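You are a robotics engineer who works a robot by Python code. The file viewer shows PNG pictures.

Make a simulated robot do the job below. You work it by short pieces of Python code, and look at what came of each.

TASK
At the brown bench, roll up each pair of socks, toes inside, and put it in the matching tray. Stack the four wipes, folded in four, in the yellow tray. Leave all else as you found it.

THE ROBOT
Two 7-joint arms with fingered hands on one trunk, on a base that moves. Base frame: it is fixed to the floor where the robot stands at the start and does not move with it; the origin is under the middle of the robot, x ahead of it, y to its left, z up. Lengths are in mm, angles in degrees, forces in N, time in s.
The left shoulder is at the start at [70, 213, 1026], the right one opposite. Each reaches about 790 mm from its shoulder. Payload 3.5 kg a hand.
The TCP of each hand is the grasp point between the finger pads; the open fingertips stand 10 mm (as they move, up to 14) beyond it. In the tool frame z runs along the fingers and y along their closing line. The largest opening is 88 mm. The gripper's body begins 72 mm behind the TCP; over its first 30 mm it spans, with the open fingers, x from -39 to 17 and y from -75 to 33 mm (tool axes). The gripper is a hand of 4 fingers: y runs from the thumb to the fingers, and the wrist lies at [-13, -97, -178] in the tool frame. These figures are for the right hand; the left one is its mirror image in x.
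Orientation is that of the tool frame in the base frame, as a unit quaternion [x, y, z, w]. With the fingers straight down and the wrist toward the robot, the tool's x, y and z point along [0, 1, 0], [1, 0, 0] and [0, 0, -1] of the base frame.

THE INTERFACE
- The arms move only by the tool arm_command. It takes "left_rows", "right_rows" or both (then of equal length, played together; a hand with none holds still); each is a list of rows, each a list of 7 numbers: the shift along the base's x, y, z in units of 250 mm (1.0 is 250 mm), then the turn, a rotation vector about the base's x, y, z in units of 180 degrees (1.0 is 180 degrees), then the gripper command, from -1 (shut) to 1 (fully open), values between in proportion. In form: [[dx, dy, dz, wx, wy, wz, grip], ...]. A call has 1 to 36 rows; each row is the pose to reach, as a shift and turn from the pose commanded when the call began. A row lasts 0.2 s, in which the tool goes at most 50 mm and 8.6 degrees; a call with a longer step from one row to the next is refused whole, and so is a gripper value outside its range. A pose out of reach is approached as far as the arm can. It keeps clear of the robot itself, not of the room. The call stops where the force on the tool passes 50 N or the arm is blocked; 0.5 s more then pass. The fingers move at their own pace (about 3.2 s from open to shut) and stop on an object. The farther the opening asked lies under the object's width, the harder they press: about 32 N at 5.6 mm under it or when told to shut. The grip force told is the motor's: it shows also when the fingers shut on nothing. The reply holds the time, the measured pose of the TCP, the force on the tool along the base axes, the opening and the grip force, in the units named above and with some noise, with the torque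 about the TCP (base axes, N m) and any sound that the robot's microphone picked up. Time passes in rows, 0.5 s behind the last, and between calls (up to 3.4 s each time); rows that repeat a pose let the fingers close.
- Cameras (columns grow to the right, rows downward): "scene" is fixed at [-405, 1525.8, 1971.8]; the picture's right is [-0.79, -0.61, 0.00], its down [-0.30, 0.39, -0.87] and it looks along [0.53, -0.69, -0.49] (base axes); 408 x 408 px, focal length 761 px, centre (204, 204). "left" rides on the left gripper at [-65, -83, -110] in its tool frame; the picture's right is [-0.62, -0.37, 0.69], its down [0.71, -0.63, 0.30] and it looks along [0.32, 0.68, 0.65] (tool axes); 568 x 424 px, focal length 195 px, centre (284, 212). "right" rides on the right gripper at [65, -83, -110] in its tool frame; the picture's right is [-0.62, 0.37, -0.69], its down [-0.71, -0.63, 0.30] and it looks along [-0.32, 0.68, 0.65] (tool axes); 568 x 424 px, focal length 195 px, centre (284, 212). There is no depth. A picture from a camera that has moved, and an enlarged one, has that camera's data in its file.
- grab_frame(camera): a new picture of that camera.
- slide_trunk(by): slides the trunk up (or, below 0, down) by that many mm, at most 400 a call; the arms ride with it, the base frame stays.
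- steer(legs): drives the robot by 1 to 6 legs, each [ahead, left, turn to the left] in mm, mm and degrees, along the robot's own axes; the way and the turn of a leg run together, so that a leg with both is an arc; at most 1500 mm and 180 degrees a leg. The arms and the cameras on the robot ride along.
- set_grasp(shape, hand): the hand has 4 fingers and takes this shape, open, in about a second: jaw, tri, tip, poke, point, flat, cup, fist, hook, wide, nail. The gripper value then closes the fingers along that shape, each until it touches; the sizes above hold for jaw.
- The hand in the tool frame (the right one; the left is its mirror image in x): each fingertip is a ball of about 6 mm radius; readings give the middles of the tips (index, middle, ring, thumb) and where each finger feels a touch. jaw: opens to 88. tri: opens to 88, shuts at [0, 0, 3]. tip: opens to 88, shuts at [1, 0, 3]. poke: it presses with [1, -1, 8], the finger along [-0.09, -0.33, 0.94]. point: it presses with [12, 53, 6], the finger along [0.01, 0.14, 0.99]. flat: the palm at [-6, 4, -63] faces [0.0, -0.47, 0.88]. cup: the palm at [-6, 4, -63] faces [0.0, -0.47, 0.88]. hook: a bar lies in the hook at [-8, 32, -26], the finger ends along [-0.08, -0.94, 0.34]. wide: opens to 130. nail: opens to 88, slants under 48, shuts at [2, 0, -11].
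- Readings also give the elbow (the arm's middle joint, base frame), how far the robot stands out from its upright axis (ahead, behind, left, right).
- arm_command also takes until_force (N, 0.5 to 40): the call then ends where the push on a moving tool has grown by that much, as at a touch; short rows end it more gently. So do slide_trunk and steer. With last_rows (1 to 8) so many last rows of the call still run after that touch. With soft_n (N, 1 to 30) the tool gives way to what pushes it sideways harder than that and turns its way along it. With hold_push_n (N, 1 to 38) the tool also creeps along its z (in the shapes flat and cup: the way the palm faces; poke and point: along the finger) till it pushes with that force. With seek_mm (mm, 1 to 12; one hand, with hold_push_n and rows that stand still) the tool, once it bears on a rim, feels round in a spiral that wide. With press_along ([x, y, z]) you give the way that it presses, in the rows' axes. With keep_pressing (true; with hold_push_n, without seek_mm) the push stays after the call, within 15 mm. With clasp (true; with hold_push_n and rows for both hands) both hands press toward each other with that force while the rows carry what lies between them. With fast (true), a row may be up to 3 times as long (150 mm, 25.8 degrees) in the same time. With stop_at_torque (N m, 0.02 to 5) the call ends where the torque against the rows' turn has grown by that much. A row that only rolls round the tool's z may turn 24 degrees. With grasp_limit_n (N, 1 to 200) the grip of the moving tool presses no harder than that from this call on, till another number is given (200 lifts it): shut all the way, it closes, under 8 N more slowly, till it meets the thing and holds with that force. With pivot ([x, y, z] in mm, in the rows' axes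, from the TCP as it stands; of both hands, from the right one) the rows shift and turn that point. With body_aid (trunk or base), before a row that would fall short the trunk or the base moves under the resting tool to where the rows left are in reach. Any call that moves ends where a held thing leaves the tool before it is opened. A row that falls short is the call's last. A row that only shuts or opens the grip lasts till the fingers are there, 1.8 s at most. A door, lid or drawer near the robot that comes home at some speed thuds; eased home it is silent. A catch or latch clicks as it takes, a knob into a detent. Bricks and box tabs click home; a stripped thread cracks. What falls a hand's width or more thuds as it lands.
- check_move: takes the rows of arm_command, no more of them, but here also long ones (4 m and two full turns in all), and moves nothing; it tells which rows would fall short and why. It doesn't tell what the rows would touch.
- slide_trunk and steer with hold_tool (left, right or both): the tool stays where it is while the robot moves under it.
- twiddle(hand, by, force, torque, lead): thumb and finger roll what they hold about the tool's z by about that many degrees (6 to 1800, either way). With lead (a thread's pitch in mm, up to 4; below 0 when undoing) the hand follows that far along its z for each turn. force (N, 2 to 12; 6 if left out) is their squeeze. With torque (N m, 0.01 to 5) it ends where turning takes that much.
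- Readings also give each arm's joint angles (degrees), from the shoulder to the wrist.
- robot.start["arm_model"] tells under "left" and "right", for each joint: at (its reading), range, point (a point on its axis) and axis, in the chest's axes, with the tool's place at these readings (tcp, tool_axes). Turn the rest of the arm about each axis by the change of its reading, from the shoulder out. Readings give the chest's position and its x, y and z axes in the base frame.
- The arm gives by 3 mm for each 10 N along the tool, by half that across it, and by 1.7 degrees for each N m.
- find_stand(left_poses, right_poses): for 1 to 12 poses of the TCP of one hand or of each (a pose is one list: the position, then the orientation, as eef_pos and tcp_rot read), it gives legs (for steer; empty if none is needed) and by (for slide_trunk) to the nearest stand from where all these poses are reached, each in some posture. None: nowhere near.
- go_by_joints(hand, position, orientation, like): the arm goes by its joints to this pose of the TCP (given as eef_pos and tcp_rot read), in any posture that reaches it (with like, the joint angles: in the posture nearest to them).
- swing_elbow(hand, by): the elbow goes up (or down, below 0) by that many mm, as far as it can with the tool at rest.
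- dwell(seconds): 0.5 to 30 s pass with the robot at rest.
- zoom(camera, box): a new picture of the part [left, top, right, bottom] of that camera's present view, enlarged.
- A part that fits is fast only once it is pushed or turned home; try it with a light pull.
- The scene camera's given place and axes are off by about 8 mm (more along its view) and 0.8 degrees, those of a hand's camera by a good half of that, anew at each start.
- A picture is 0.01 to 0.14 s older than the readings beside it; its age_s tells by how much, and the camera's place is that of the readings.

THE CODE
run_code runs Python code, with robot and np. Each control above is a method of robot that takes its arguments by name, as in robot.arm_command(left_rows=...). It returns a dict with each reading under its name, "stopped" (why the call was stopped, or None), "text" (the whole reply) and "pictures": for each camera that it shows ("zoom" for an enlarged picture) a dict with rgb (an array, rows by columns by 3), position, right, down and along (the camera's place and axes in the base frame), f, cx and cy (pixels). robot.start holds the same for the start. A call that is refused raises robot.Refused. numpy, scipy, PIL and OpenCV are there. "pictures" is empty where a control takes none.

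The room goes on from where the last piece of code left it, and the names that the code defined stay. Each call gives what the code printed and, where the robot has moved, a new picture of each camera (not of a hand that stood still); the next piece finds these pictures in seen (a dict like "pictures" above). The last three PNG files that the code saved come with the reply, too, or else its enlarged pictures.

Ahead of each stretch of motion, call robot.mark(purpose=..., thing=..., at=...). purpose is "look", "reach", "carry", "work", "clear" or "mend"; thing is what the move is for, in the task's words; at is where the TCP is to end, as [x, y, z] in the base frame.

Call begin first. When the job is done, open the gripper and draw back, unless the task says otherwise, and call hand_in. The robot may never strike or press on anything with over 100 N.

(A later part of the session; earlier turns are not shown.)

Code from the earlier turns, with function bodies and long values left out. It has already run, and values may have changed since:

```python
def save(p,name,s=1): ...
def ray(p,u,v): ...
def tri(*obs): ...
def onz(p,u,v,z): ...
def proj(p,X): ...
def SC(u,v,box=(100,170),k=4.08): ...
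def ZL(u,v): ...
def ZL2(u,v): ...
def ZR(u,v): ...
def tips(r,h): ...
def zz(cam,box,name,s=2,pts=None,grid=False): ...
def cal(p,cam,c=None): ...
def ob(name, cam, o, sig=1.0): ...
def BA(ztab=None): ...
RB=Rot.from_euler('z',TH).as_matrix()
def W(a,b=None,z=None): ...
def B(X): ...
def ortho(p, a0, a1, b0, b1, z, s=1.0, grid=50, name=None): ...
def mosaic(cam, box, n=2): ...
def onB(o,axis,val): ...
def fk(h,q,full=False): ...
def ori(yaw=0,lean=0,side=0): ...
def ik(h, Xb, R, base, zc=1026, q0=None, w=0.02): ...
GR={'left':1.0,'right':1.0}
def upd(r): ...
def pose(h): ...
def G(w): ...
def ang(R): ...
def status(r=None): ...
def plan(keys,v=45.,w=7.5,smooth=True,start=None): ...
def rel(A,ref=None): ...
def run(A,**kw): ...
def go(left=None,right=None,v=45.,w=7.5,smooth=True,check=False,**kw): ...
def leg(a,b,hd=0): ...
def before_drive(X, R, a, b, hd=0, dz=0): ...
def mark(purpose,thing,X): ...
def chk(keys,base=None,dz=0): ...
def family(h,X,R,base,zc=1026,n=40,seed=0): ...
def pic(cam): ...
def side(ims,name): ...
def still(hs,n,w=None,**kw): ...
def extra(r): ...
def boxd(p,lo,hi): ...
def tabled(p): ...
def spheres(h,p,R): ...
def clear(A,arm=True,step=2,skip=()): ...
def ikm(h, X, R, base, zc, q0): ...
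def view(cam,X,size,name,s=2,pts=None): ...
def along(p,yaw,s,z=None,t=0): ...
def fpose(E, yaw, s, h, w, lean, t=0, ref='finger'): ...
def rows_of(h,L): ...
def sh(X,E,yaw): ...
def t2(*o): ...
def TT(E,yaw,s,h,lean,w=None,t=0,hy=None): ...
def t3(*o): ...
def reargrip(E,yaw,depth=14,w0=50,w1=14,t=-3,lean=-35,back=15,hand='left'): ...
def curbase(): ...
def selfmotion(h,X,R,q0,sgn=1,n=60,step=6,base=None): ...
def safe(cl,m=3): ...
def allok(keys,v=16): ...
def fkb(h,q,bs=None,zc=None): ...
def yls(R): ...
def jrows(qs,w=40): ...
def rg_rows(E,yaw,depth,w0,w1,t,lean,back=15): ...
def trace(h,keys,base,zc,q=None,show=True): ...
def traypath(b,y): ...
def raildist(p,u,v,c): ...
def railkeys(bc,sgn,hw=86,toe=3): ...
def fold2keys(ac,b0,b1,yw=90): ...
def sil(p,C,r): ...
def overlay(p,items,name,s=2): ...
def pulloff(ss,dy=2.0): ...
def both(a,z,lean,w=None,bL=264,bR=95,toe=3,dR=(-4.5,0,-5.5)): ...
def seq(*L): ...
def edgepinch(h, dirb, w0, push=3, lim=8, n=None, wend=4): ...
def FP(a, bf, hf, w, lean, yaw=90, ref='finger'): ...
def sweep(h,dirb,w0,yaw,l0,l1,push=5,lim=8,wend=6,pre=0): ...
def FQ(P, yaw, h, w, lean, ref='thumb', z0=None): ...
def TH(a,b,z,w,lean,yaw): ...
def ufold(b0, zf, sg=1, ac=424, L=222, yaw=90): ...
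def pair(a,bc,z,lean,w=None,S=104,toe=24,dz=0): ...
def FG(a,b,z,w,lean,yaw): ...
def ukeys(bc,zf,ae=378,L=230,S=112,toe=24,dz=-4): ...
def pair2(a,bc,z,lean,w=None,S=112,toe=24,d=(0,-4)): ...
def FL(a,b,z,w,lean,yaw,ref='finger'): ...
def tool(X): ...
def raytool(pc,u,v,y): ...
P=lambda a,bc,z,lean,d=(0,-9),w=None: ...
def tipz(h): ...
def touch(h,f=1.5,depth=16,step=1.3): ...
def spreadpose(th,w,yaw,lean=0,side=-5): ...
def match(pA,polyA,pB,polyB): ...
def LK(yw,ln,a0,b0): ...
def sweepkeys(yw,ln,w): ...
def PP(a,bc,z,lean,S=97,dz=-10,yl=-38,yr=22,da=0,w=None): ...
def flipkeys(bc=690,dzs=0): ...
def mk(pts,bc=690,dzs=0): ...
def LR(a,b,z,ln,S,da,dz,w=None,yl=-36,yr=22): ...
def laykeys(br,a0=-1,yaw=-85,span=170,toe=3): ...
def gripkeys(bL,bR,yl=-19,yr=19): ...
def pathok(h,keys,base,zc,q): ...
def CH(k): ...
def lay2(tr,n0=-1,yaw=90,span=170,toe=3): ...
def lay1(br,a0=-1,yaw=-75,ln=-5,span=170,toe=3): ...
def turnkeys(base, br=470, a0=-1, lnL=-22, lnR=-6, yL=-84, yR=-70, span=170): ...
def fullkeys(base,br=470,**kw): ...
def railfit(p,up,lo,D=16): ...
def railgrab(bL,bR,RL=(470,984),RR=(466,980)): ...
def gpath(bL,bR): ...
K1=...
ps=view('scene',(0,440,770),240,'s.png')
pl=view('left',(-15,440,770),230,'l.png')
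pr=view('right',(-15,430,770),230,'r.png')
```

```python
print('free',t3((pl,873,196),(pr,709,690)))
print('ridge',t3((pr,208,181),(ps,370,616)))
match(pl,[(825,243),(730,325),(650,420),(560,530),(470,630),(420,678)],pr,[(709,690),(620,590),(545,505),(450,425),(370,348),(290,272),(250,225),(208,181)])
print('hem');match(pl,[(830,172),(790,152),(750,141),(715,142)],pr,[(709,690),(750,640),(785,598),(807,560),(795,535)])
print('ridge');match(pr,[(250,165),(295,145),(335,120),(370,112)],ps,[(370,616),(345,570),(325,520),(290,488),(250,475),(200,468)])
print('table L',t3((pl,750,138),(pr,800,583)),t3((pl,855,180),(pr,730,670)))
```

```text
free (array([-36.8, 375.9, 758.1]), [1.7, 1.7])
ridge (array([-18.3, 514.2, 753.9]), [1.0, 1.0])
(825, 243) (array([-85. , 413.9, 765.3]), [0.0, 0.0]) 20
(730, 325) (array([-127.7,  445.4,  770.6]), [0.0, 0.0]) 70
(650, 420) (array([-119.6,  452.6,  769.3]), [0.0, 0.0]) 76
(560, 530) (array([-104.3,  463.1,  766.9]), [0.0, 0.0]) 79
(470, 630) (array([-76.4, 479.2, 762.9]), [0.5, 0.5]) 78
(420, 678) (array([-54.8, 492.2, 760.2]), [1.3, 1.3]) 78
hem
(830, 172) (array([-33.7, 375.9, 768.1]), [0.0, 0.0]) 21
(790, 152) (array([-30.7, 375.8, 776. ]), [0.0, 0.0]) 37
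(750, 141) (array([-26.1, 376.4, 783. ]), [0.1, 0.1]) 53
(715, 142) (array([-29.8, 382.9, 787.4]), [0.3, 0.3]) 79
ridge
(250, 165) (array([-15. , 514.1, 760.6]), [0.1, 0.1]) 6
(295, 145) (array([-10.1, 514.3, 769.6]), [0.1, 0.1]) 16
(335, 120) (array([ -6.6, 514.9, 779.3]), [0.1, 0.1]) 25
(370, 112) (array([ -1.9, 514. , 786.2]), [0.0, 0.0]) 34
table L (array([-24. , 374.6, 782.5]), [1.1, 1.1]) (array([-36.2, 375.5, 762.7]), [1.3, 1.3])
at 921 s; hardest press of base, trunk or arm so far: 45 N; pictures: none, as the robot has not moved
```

```python
def thumbgrip(bL,bR,daL=4,daR=0,yl=-22,yr=22,ln0=-57):
    S=[(-22,731,80,ln0),(-7.5,733,80,ln0),(-9,750,66,ln0+2),(-11,765,50,ln0+5),(-12.5,778,37,-49),(-12,788,26,-44),(-10,790,16,-38),(-8.5,792,2,-30)]
    return {'left':[TH(a+daL,bL,z+2,w,ln,yl) for a,z,w,ln in S],'right':[TH(a+daR,bR,z-1,w,ln,yr) for a,z,w,ln in S]}
for ln0 in(-60,-57,-54):
    Kg=thumbgrip(492,394,ln0=ln0);print(ln0,allok(Kg,v=[12,6,4.5,4.5,4.5,4.5,4.5,4.5]))
print([np.round(k[0]) for k in Kg['left']])
```

```text
-60 True
-57 True
-54 True
[array([  5., 483., 772.]), array([ 19., 483., 774.]), array([ 15., 484., 785.]), array([ 10., 485., 793.]), array([  4., 487., 801.]), array([  3., 488., 806.]), array([  3., 488., 803.]), array([ -0., 490., 800.])]
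at 921 s; hardest press of base, trunk or arm so far: 45 N; pictures: scene
```

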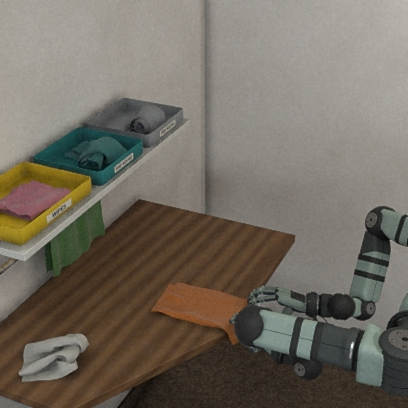

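```python
Kg=thumbgrip(492,394,ln0=-60)
mark('reach','orange wipe',Kg['left'][-1][0])
go(**{h:Kg[h][:5] for h in Kg},v=[12,6,4.5,4.5,4.5],until_force=7)
status();print(tipz('left').round(0),tipz('right').round(0))
ps=view('scene',(0,440,770),240,'s.png')
pl=view('left',(-15,440,780),200,'l.png');pr=view('right',(-15,440,780),200,'r.png')
```

```text
left [  3.5 486.6 800.9] yaw/lean/side [-21.8 -48.8  -0.1] w 38.3 gf 2.3 F [-0.2, -0.2, -0.5] q [108, -6, 34, 110, 68, 85, 38] elbow [-176.3  647.2 1095. ]
right [7.000e-01 4.002e+02 7.973e+02] yaw/lean/side [ 22.3 -49.   -0. ] w 36.2 gf 0.2 F [0.4, 2.7, 1.0] q [88, 36, 42, 109, -54, 36, -106] elbow [-287.   118.3  999. ]
t 925.7 base [-551.  531.] -7.9 chest z 1028.3 stopped None
[[ 16. 476. 814.]
 [ 22. 489. 815.]
 [ 25. 503. 818.]
 [-13. 493. 776.]] [[ 17. 413. 814.]
 [ 20. 399. 813.]
 [ 25. 386. 816.]
 [-12. 395. 776.]]
at 926 s; hardest press of base, trunk or arm so far: 45 N; pictures: scene, right, left, s.png, l.png, r.png
```

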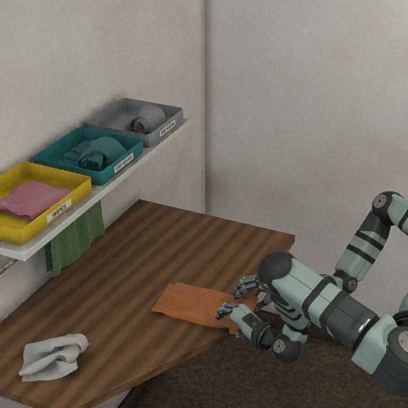

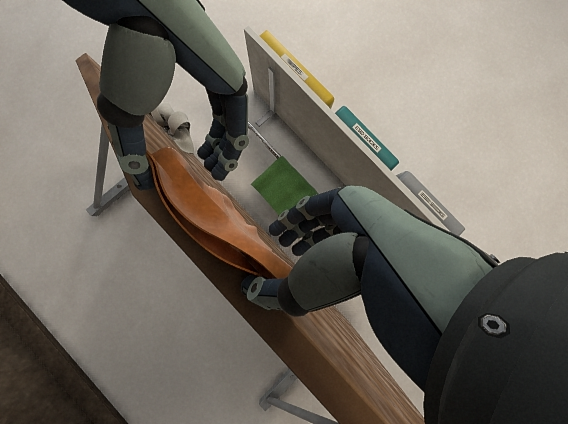

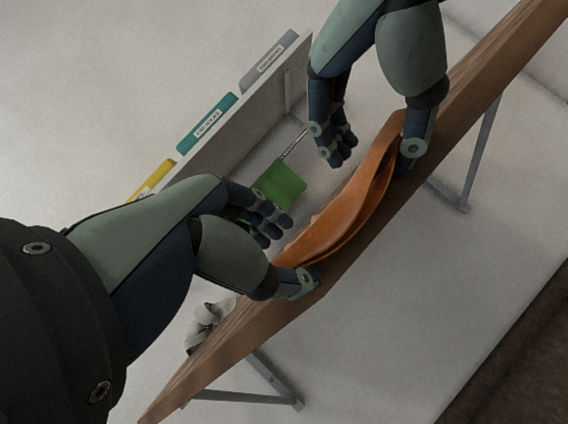

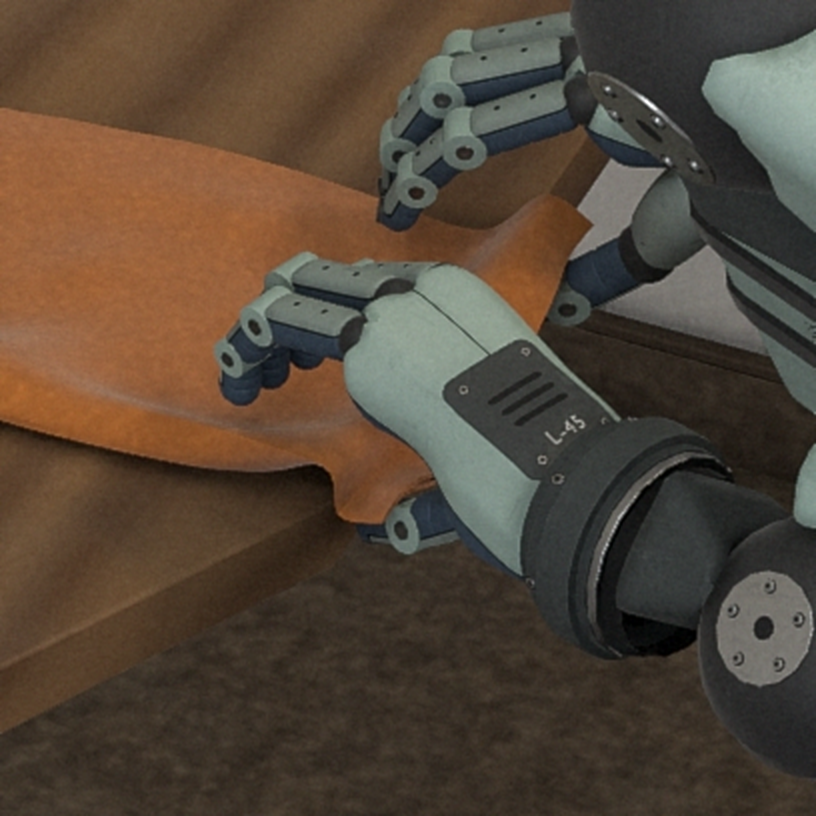

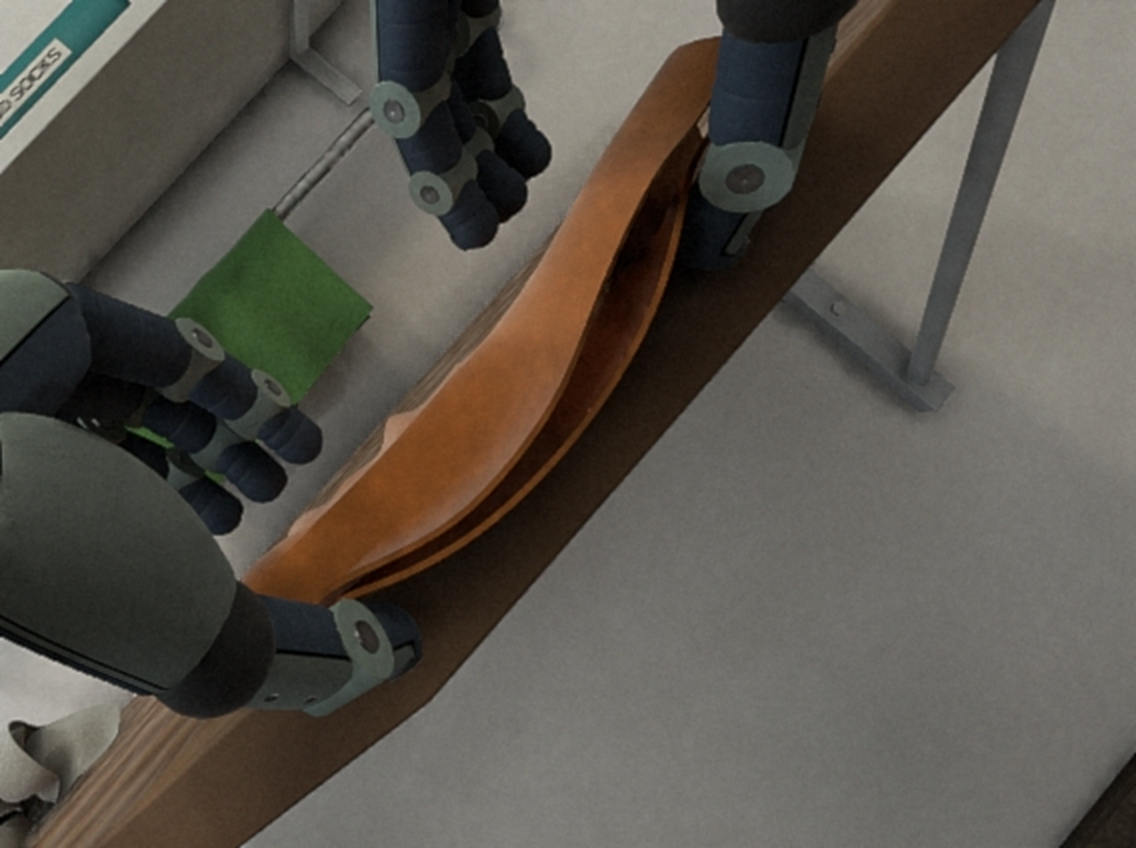

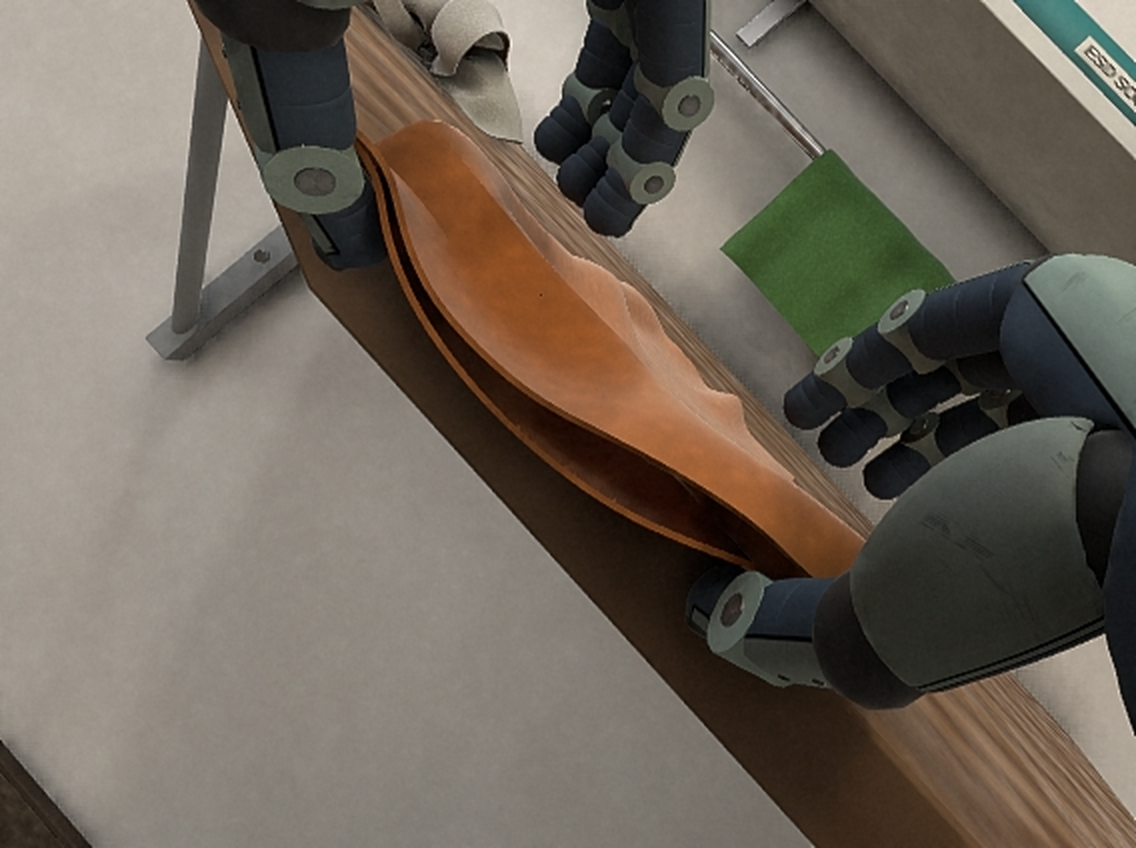

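```python
go(**{h:Kg[h][5:] for h in Kg},v=4.5,w=4,grasp_limit_n=8)
still(['left','right'],2,0)
status();print(tipz('left').round(0),tipz('right').round(0))
ps=view('scene',(0,440,780),200,'s.png')
pl=view('left',(-5,440,795),180,'l.png');pr=view('right',(-5,440,795),180,'r.png')
```

```text
left [  1.3 490.3 800. ] yaw/lean/side [-21.7 -29.9  -0.3] w 11.3 gf 8.1 F [-0.4, -0.7, -0.4] q [126, -5, 25, 116, 21, 56, 4] elbow [-207.5  659.5 1179. ]
right [ -4.5 395.2 797.6] yaw/lean/side [ 21.7 -30.    0.1] w 3.1 gf 8.1 F [0.5, 2.0, 0.9] q [105, 38, 45, 114, -10, 39, -74] elbow [-292.   115.4 1072.9]
t 929.5 base [-551.1  531. ] -7.9 chest z 1028.8 stopped None
[[  7. 483. 802.]
 [ 13. 495. 804.]
 [ 16. 509. 803.]
 [ -2. 490. 798.]] [[ -2. 402. 797.]
 [  5. 390. 798.]
 [  6. 375. 798.]
 [-10. 394. 792.]]
at 930 s; hardest press of base, trunk or arm so far: 45 N; pictures: scene, right, left, s.png, l.png, r.png
```

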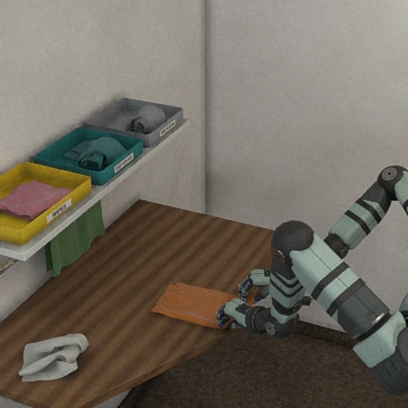

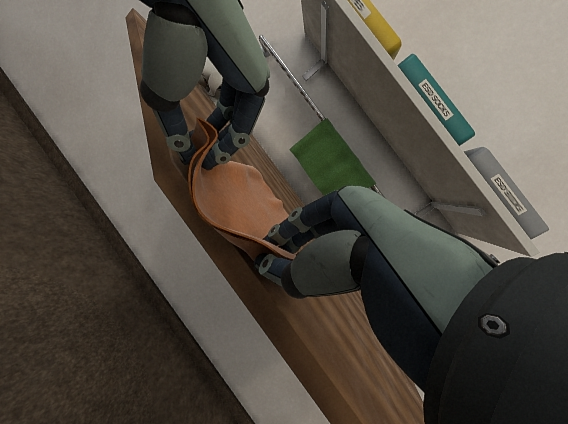

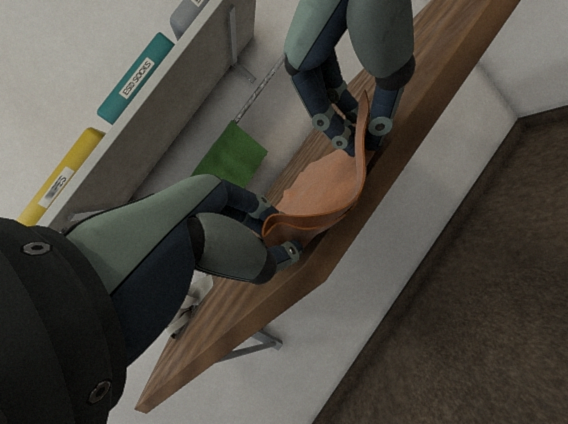

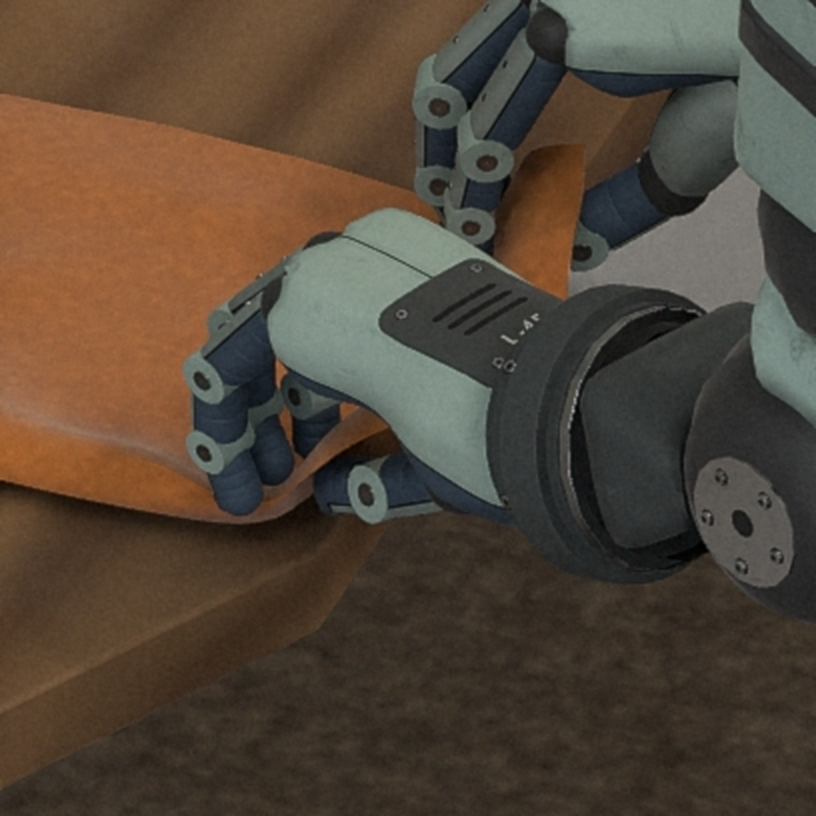

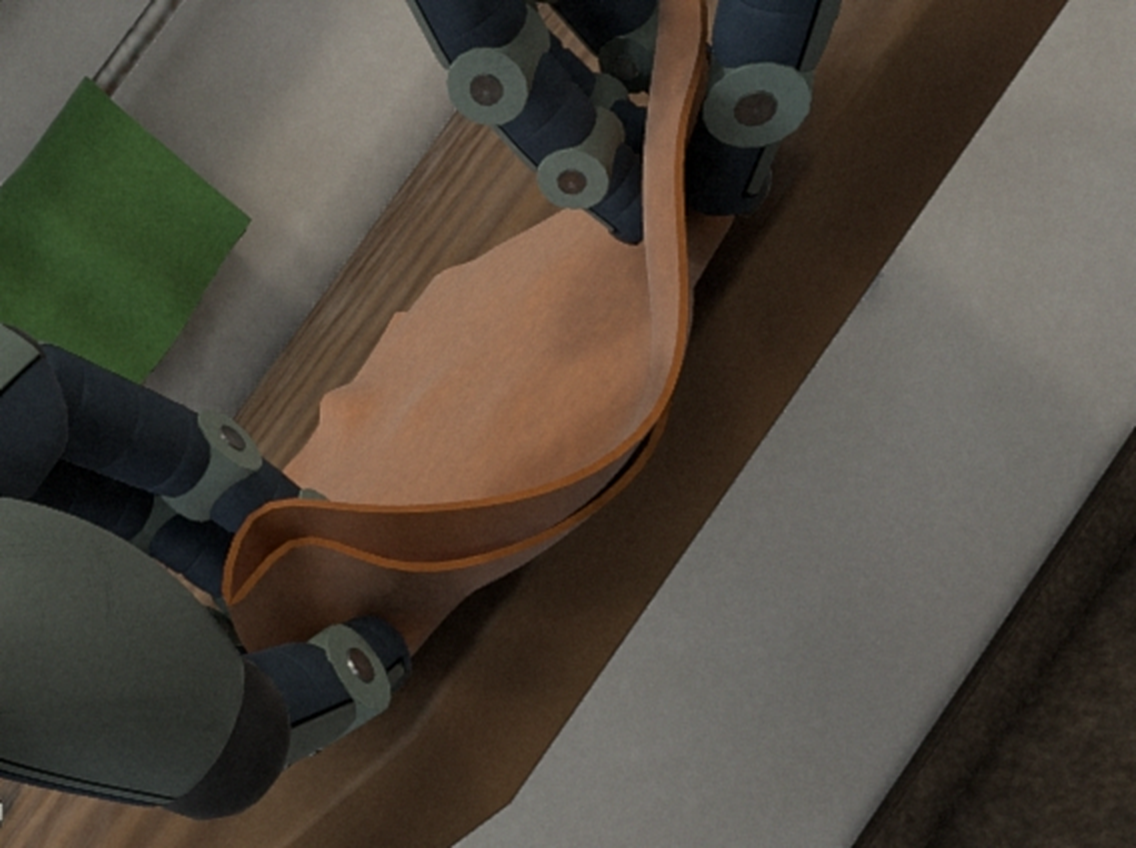

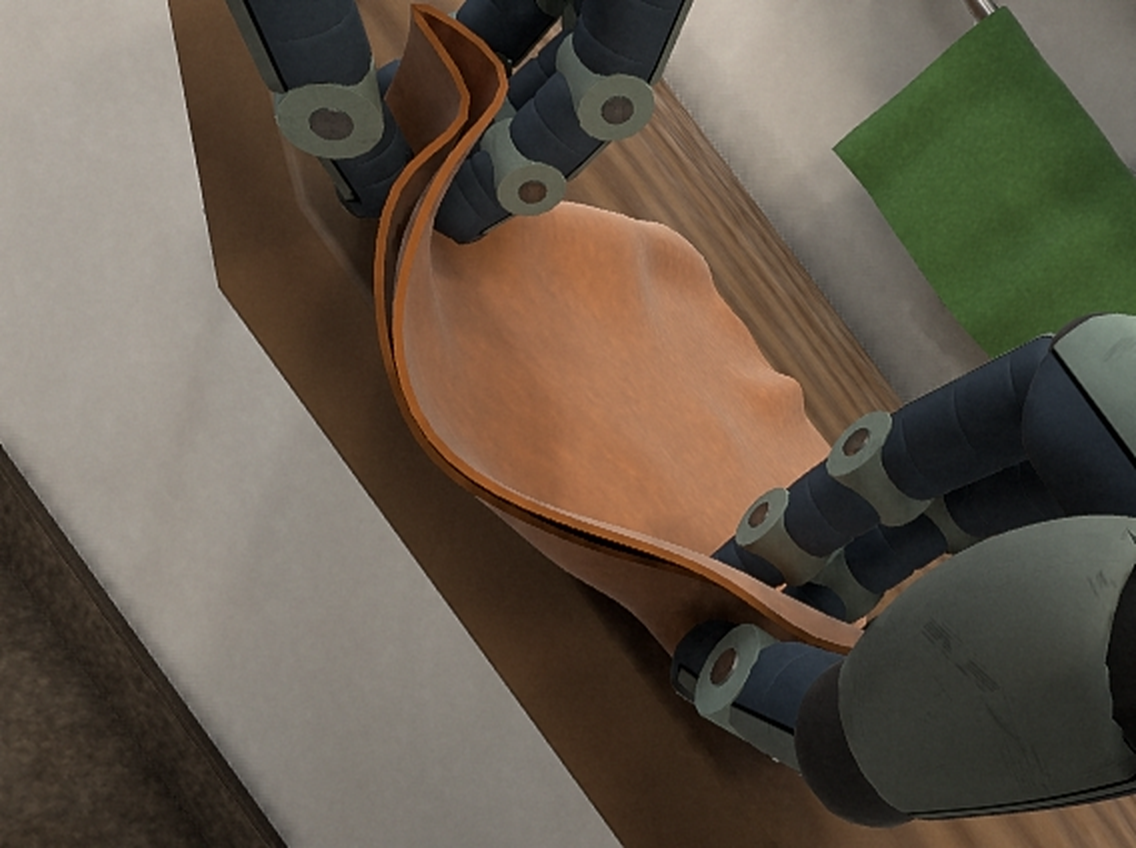

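```python
tb=(-240,668,0)
def HH(a,z,ln,bL=716,S=95,da=-4,dz=-3,yl=-22,yr=22,w=None):
    return {'left':((a,bL,z),ori(yl,ln),w),'right':((a+da,bL-S,z+dz),ori(yr,ln),w)}
e=HH(288,1392,-30)
E={h:(*before_drive(e[h][0],e[h][1],*tb,dz=150),None) for h in e}
print({h:E[h][0].round(0) for h in E})
K1={'left':[((12,490,850),ori(-22,-30),None),((35,492,940),ori(-24,-30),None),((25,498,1060),ori(-27,-30),None),E['left']],
    'right':[((6,395,847),ori(22,-30),None),((27,397,937),ori(20,-30),None),((13,403,1057),ori(17,-30),None),E['right']]}
mark('carry','orange wipe',E['left'][0])
if allok(K1,v=[14,20,26,34]):
    go(**K1,v=[14,20,26,34])
status()
ps=view('scene',(-10,450,1130),420,'s.png')
pl=view('left',(-15,450,1130),380,'l.png');pr=view('right',(-15,450,1130),380,'r.png')
```

```text
{'left': array([ -22.,  506., 1242.]), 'right': array([ -39.,  412., 1239.])}
left [ -20.9  506.3 1241.7] yaw/lean/side [-29.8 -30.1  -0.2] w 5.6 gf 8.5 F [-0.3, -0.4, -0.8] q [167, 22, 54, 91, 38, -16, -26] elbow [-358.2  808.2 1300.1]
right [ -37.9  413.1 1238.3] yaw/lean/side [ 14.4 -29.8   0. ] w 2.9 gf 8.1 F [0.5, 2.2, 0.7] q [158, 26, 70, 90, 52, -11, -33] elbow [-412.5  192.3 1282. ]
t 933.9 base [-551.1  531. ] -7.9 chest z 1028.6 stopped None
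at 936 s; hardest press of base, trunk or arm so far: 45 N; pictures: scene, right, left, s.png, l.png, r.png
```

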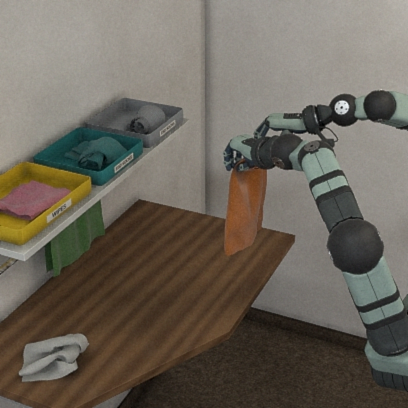

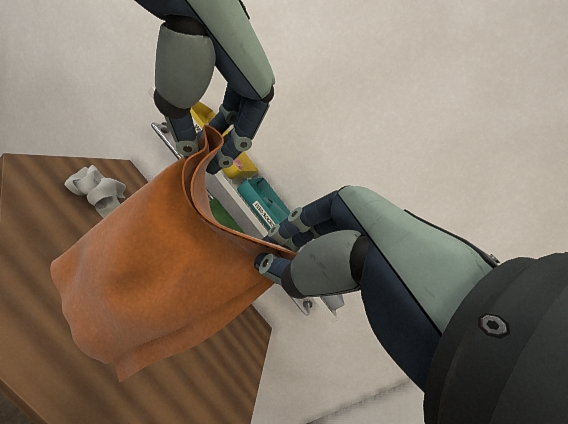

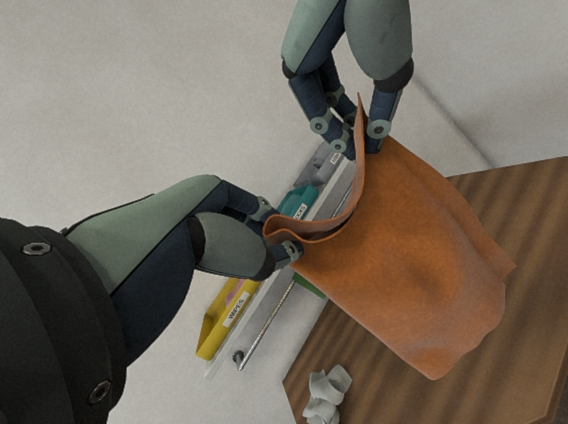

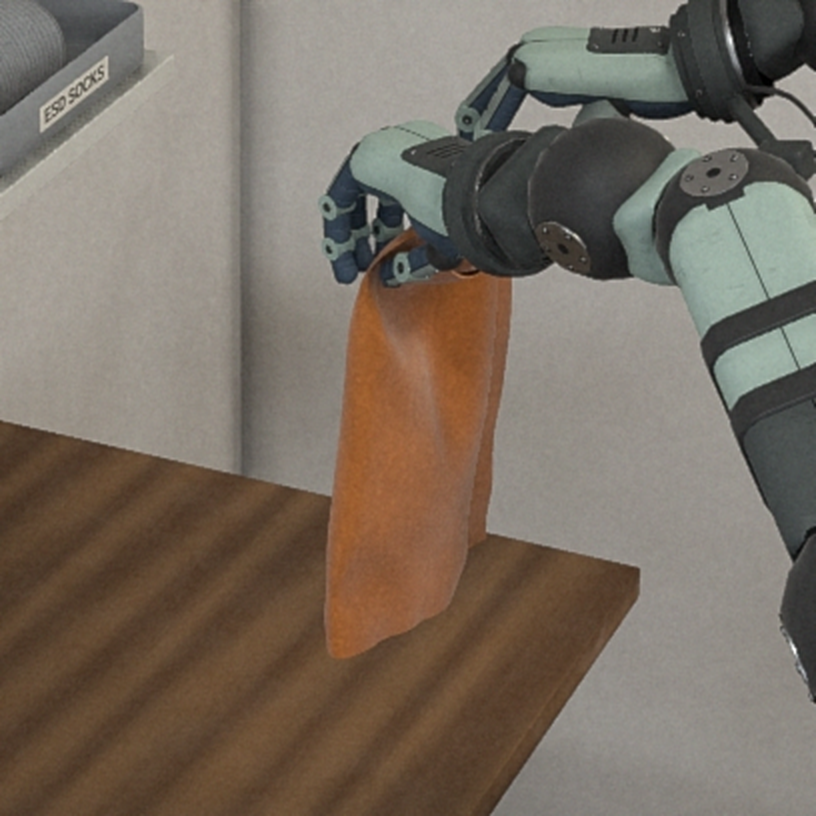

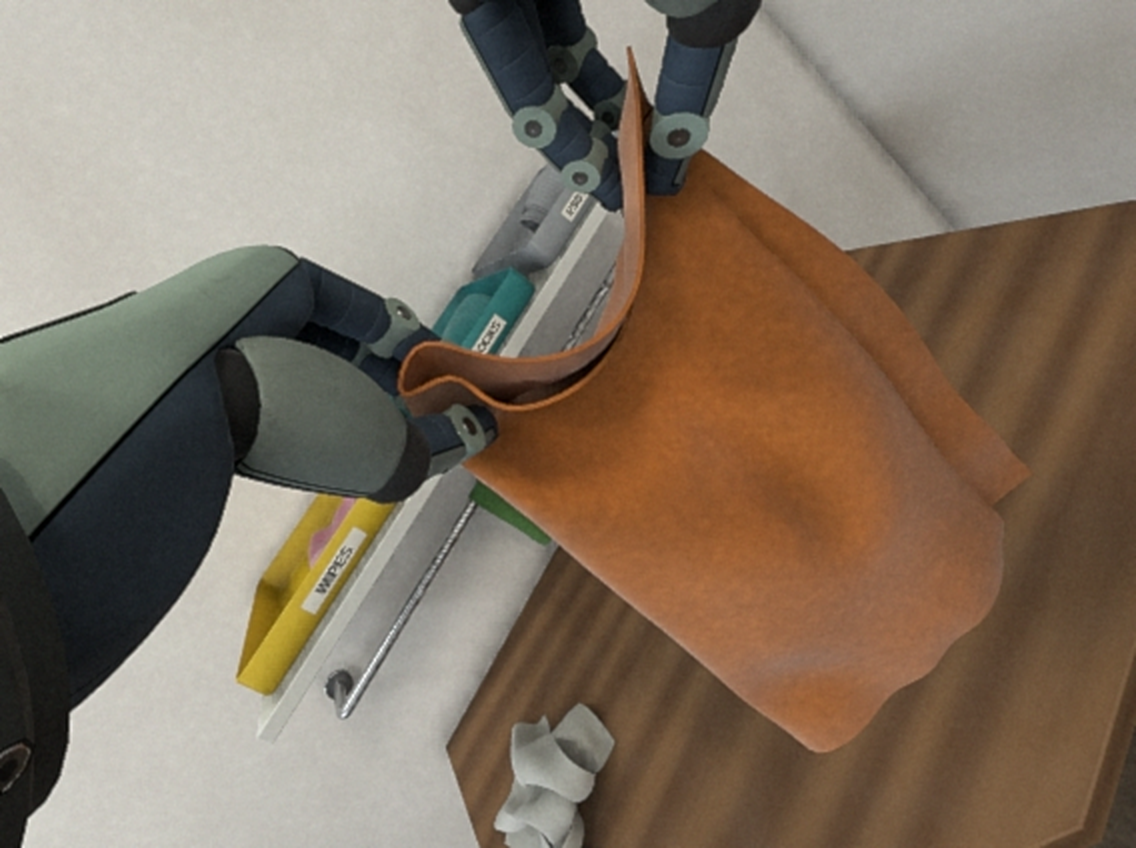

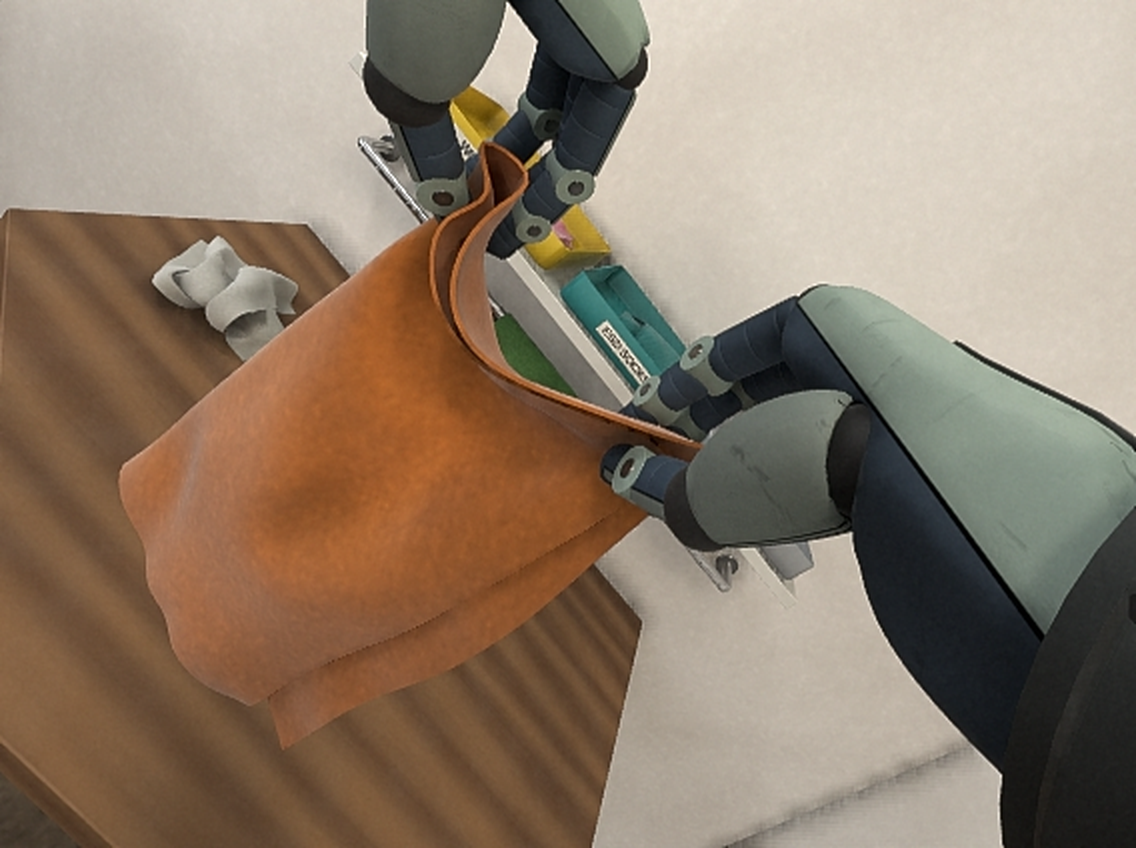

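```python
print(t3((pl,1030,473),(pr,284,749)),t3((pl,822,752),(pr,121,470)))
mark('carry','orange wipe',(288,716,1392))
upd(robot.slide_trunk(by=150))
upd(robot.steer(legs=[leg(*tb)]))
status()
K1=seq(HH(380,1392,-32,718,99,yl=-19,yr=19),HH(445,1380,-34,720,101,yl=-17,yr=17),HH(464,1368,-35,720,101,yl=-17,yr=17))
mark('carry','orange wipe',(464,720,1368))
if allok(K1,v=[26,22,12]):
    go(**K1,v=[26,22,12])
status()
ps=view('scene',(430,690,1200),340,'s.png')
pl=view('left',(460,670,1170),330,'l.png');pr=view('right',(460,670,1170),330,'r.png')
```

```text
(array([ -47.7,  398.1, 1042.7]), [3.4, 3.4]) (array([ -13. ,  535.6, 1024.7]), [2.2, 2.2])
left [ 283.8  721.6 1391.7] yaw/lean/side [-21.6 -30.3  -0.1] w 5.6 gf 7.7 F [-0.2, -0.6, -0.3] q [166, 22, 55, 91, 39, -16, -26] elbow [ -93.5  972.6 1449.9]
right [ 280.4  627.2 1388.6] yaw/lean/side [ 22.6 -29.8   0. ] w 2.9 gf 7.8 F [0.0, 2.1, 0.8] q [158, 26, 71, 90, 53, -11, -33] elbow [ -57.6  353.9 1432. ]
t 941.3 base [-242.4  669.1] 0.3 chest z 1178.9 stopped None
left [ 464.3  718.9 1368.3] yaw/lean/side [-17.1 -35.1   0.2] w 5.6 gf 7.8 F [-0.4, -0.7, -0.2] q [140, 5, 48, 50, 29, -17, -36] elbow [  28.6  889.5 1394.8]
right [ 460.1  618.9 1364.8] yaw/lean/side [ 17.1 -35.1  -0.2] w 2.9 gf 7.8 F [0.6, 2.4, 0.8] q [138, 10, 59, 52, 37, -11, -45] elbow [  35.3  434.6 1388.8]
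t 944.4 base [-242.4  669.1] 0.2 chest z 1178.8 stopped None
at 945 s; hardest press of base, trunk or arm so far: 45 N; pictures: scene, right, left, s.png, l.png, r.png
```

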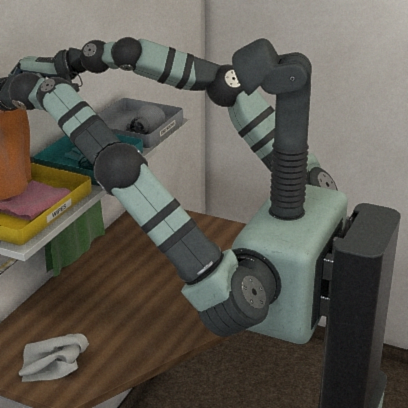

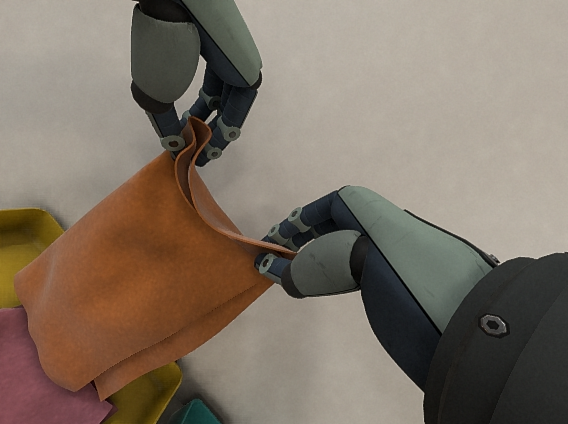

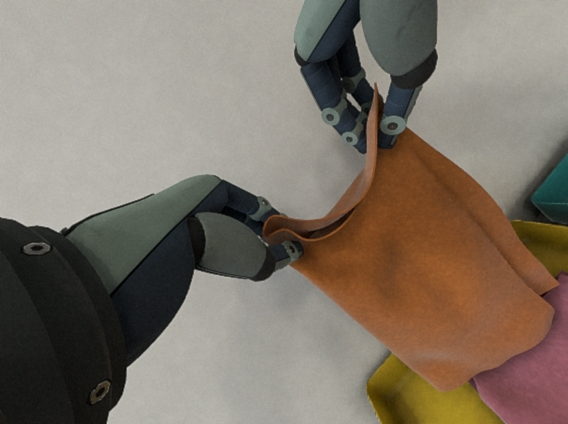

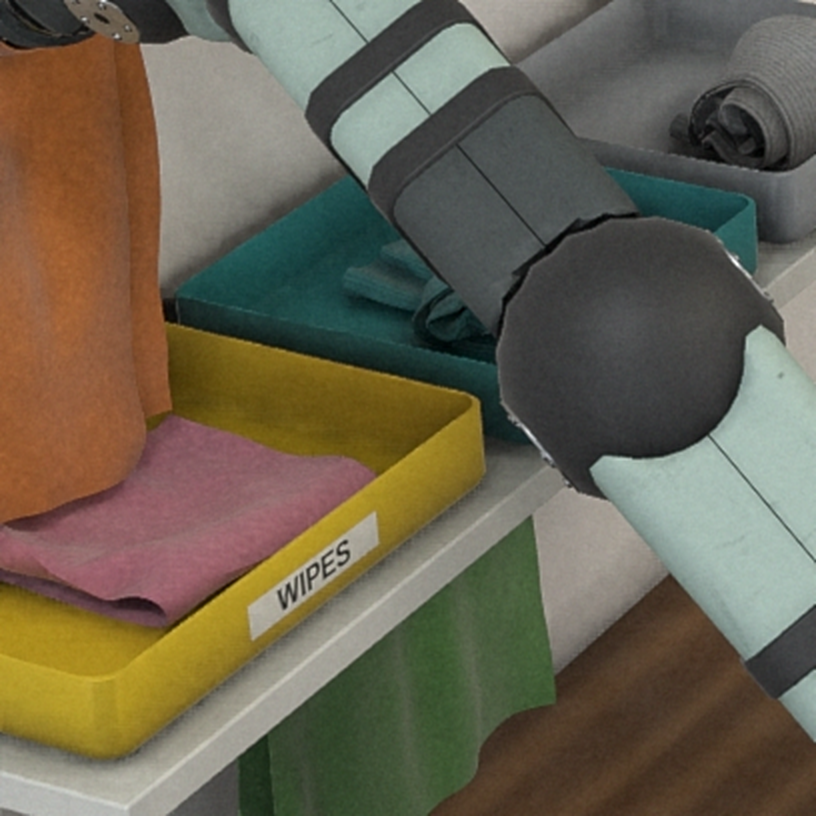

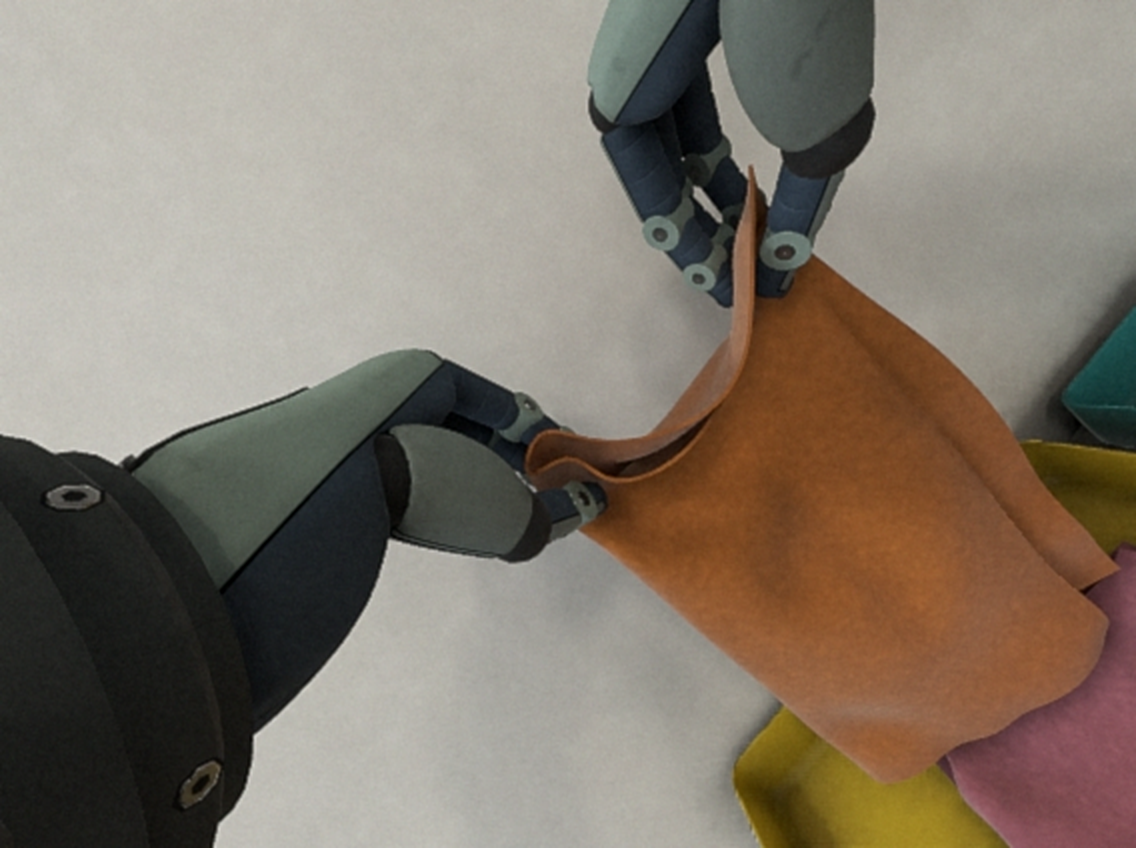

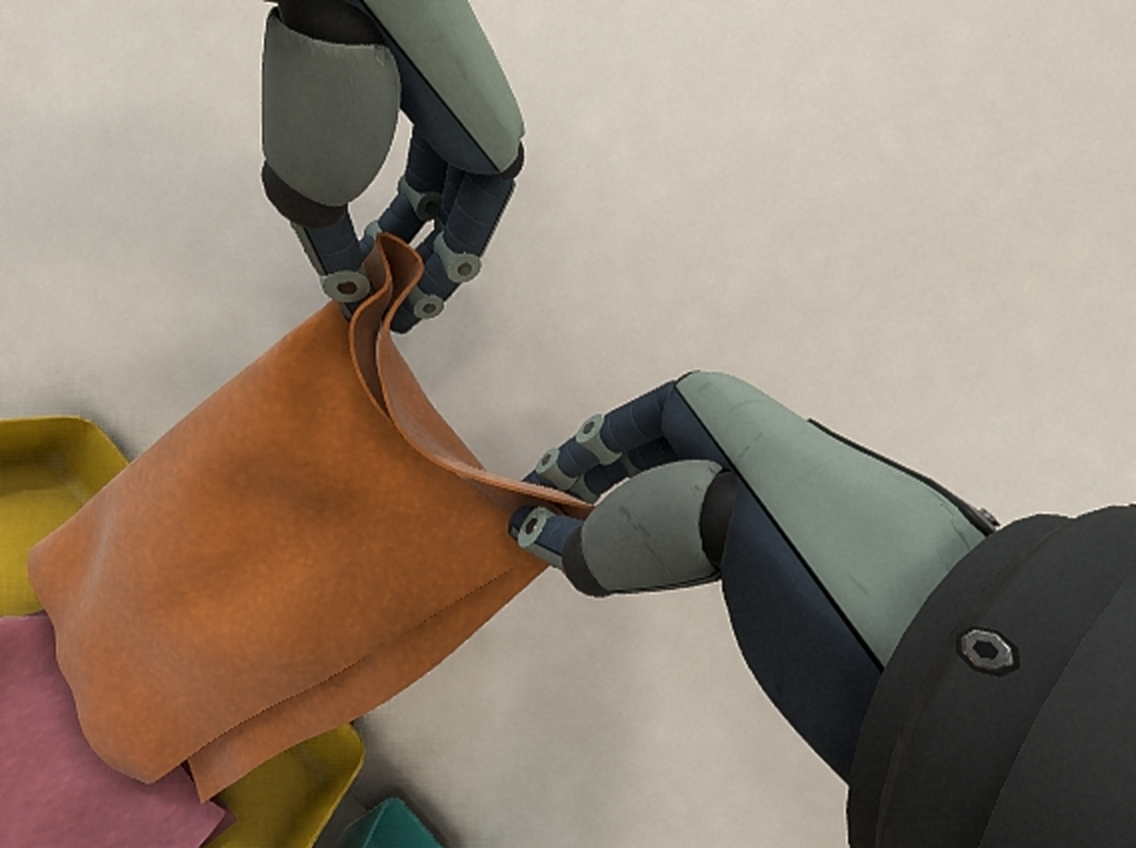

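```python
print('RB wall sheet',t3((pl,1119,570),(pr,203,801),(ps,171,410)),t3((pl,1119,570),(pr,203,801)))
print('RB robot sheet',t3((pl,1107,620),(pr,150,783)))
print('ridge',t3((pl,890,782),(pr,30,552)))
match(pl,[(1100,660),(1070,690),(1020,715),(985,737),(945,757)],ps,[(146,450),(125,480),(80,500),(40,513),(0,524)])
```

```text
RB wall sheet (array([ 463.3,  603.3, 1152.2]), [2.6, 2.4, 0.7]) (array([ 452.8,  608.3, 1172.1]), [1.2, 1.2])
RB robot sheet (array([ 448.7,  628.5, 1166.2]), [0.7, 0.7])
ridge (array([ 465.4,  740.6, 1169. ]), [0.9, 0.9])
(1100, 660) (array([ 449.6,  641.8, 1151.6]), [0.0, 0.0]) 2
(1070, 690) (array([ 455.2,  657.9, 1142.3]), [0.1, 0.1]) 25
(1020, 715) (array([ 461.1,  679.5, 1143. ]), [0.1, 0.1]) 44
(985, 737) (array([ 462.9,  697.2, 1146.7]), [0.1, 0.1]) 59
(945, 757) (array([ 466.4,  716.3, 1150.6]), [0.1, 0.1]) 77
at 945 s; hardest press of base, trunk or arm so far: 45 N; pictures: none, as the robot has not moved
```

```python
kw2=dict(bL=710,S=101,yl=-17,yr=17)
K1=seq(HH(481,1364,-36,**kw2),HH(478,1347,-35,**kw2),HH(452,1324,-33,**kw2),HH(410,1289,-31,**kw2),HH(372,1260,-29,**kw2),HH(346,1240,-27,**kw2))
mark('work','orange wipe',(346,710,1240))
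if allok(K1,v=12):
    go(**K1,v=[10,8,12,15,15,12])
status()
ps=view('scene',(430,690,1170),280,'s.png')
pl=view('left',(410,660,1160),300,'l.png');pr=view('right',(410,660,1160),300,'r.png')
```

```text
left [ 345.4  710.4 1239.9] yaw/lean/side [-16.8 -27.   -0.2] w 5.6 gf 7.6 F [0.1, -0.7, -0.2] q [151, 19, 51, 100, 36, 5, -21] elbow [ -19.7  958.3 1421.1]
right [ 341.6  607.9 1237.2] yaw/lean/side [ 16.7 -27.    0.4] w 2.9 gf 7.5 F [0.3, 2.5, 1.0] q [144, 28, 62, 102, 46, 10, -28] elbow [-1.3000e+00  3.4050e+02  1.3917e+03]
t 949.0 base [-242.4  669.1] 0.2 chest z 1179.2 stopped None
at 949 s; hardest press of base, trunk or arm so far: 45 N; pictures: scene, right, left, s.png, l.png, r.png
```

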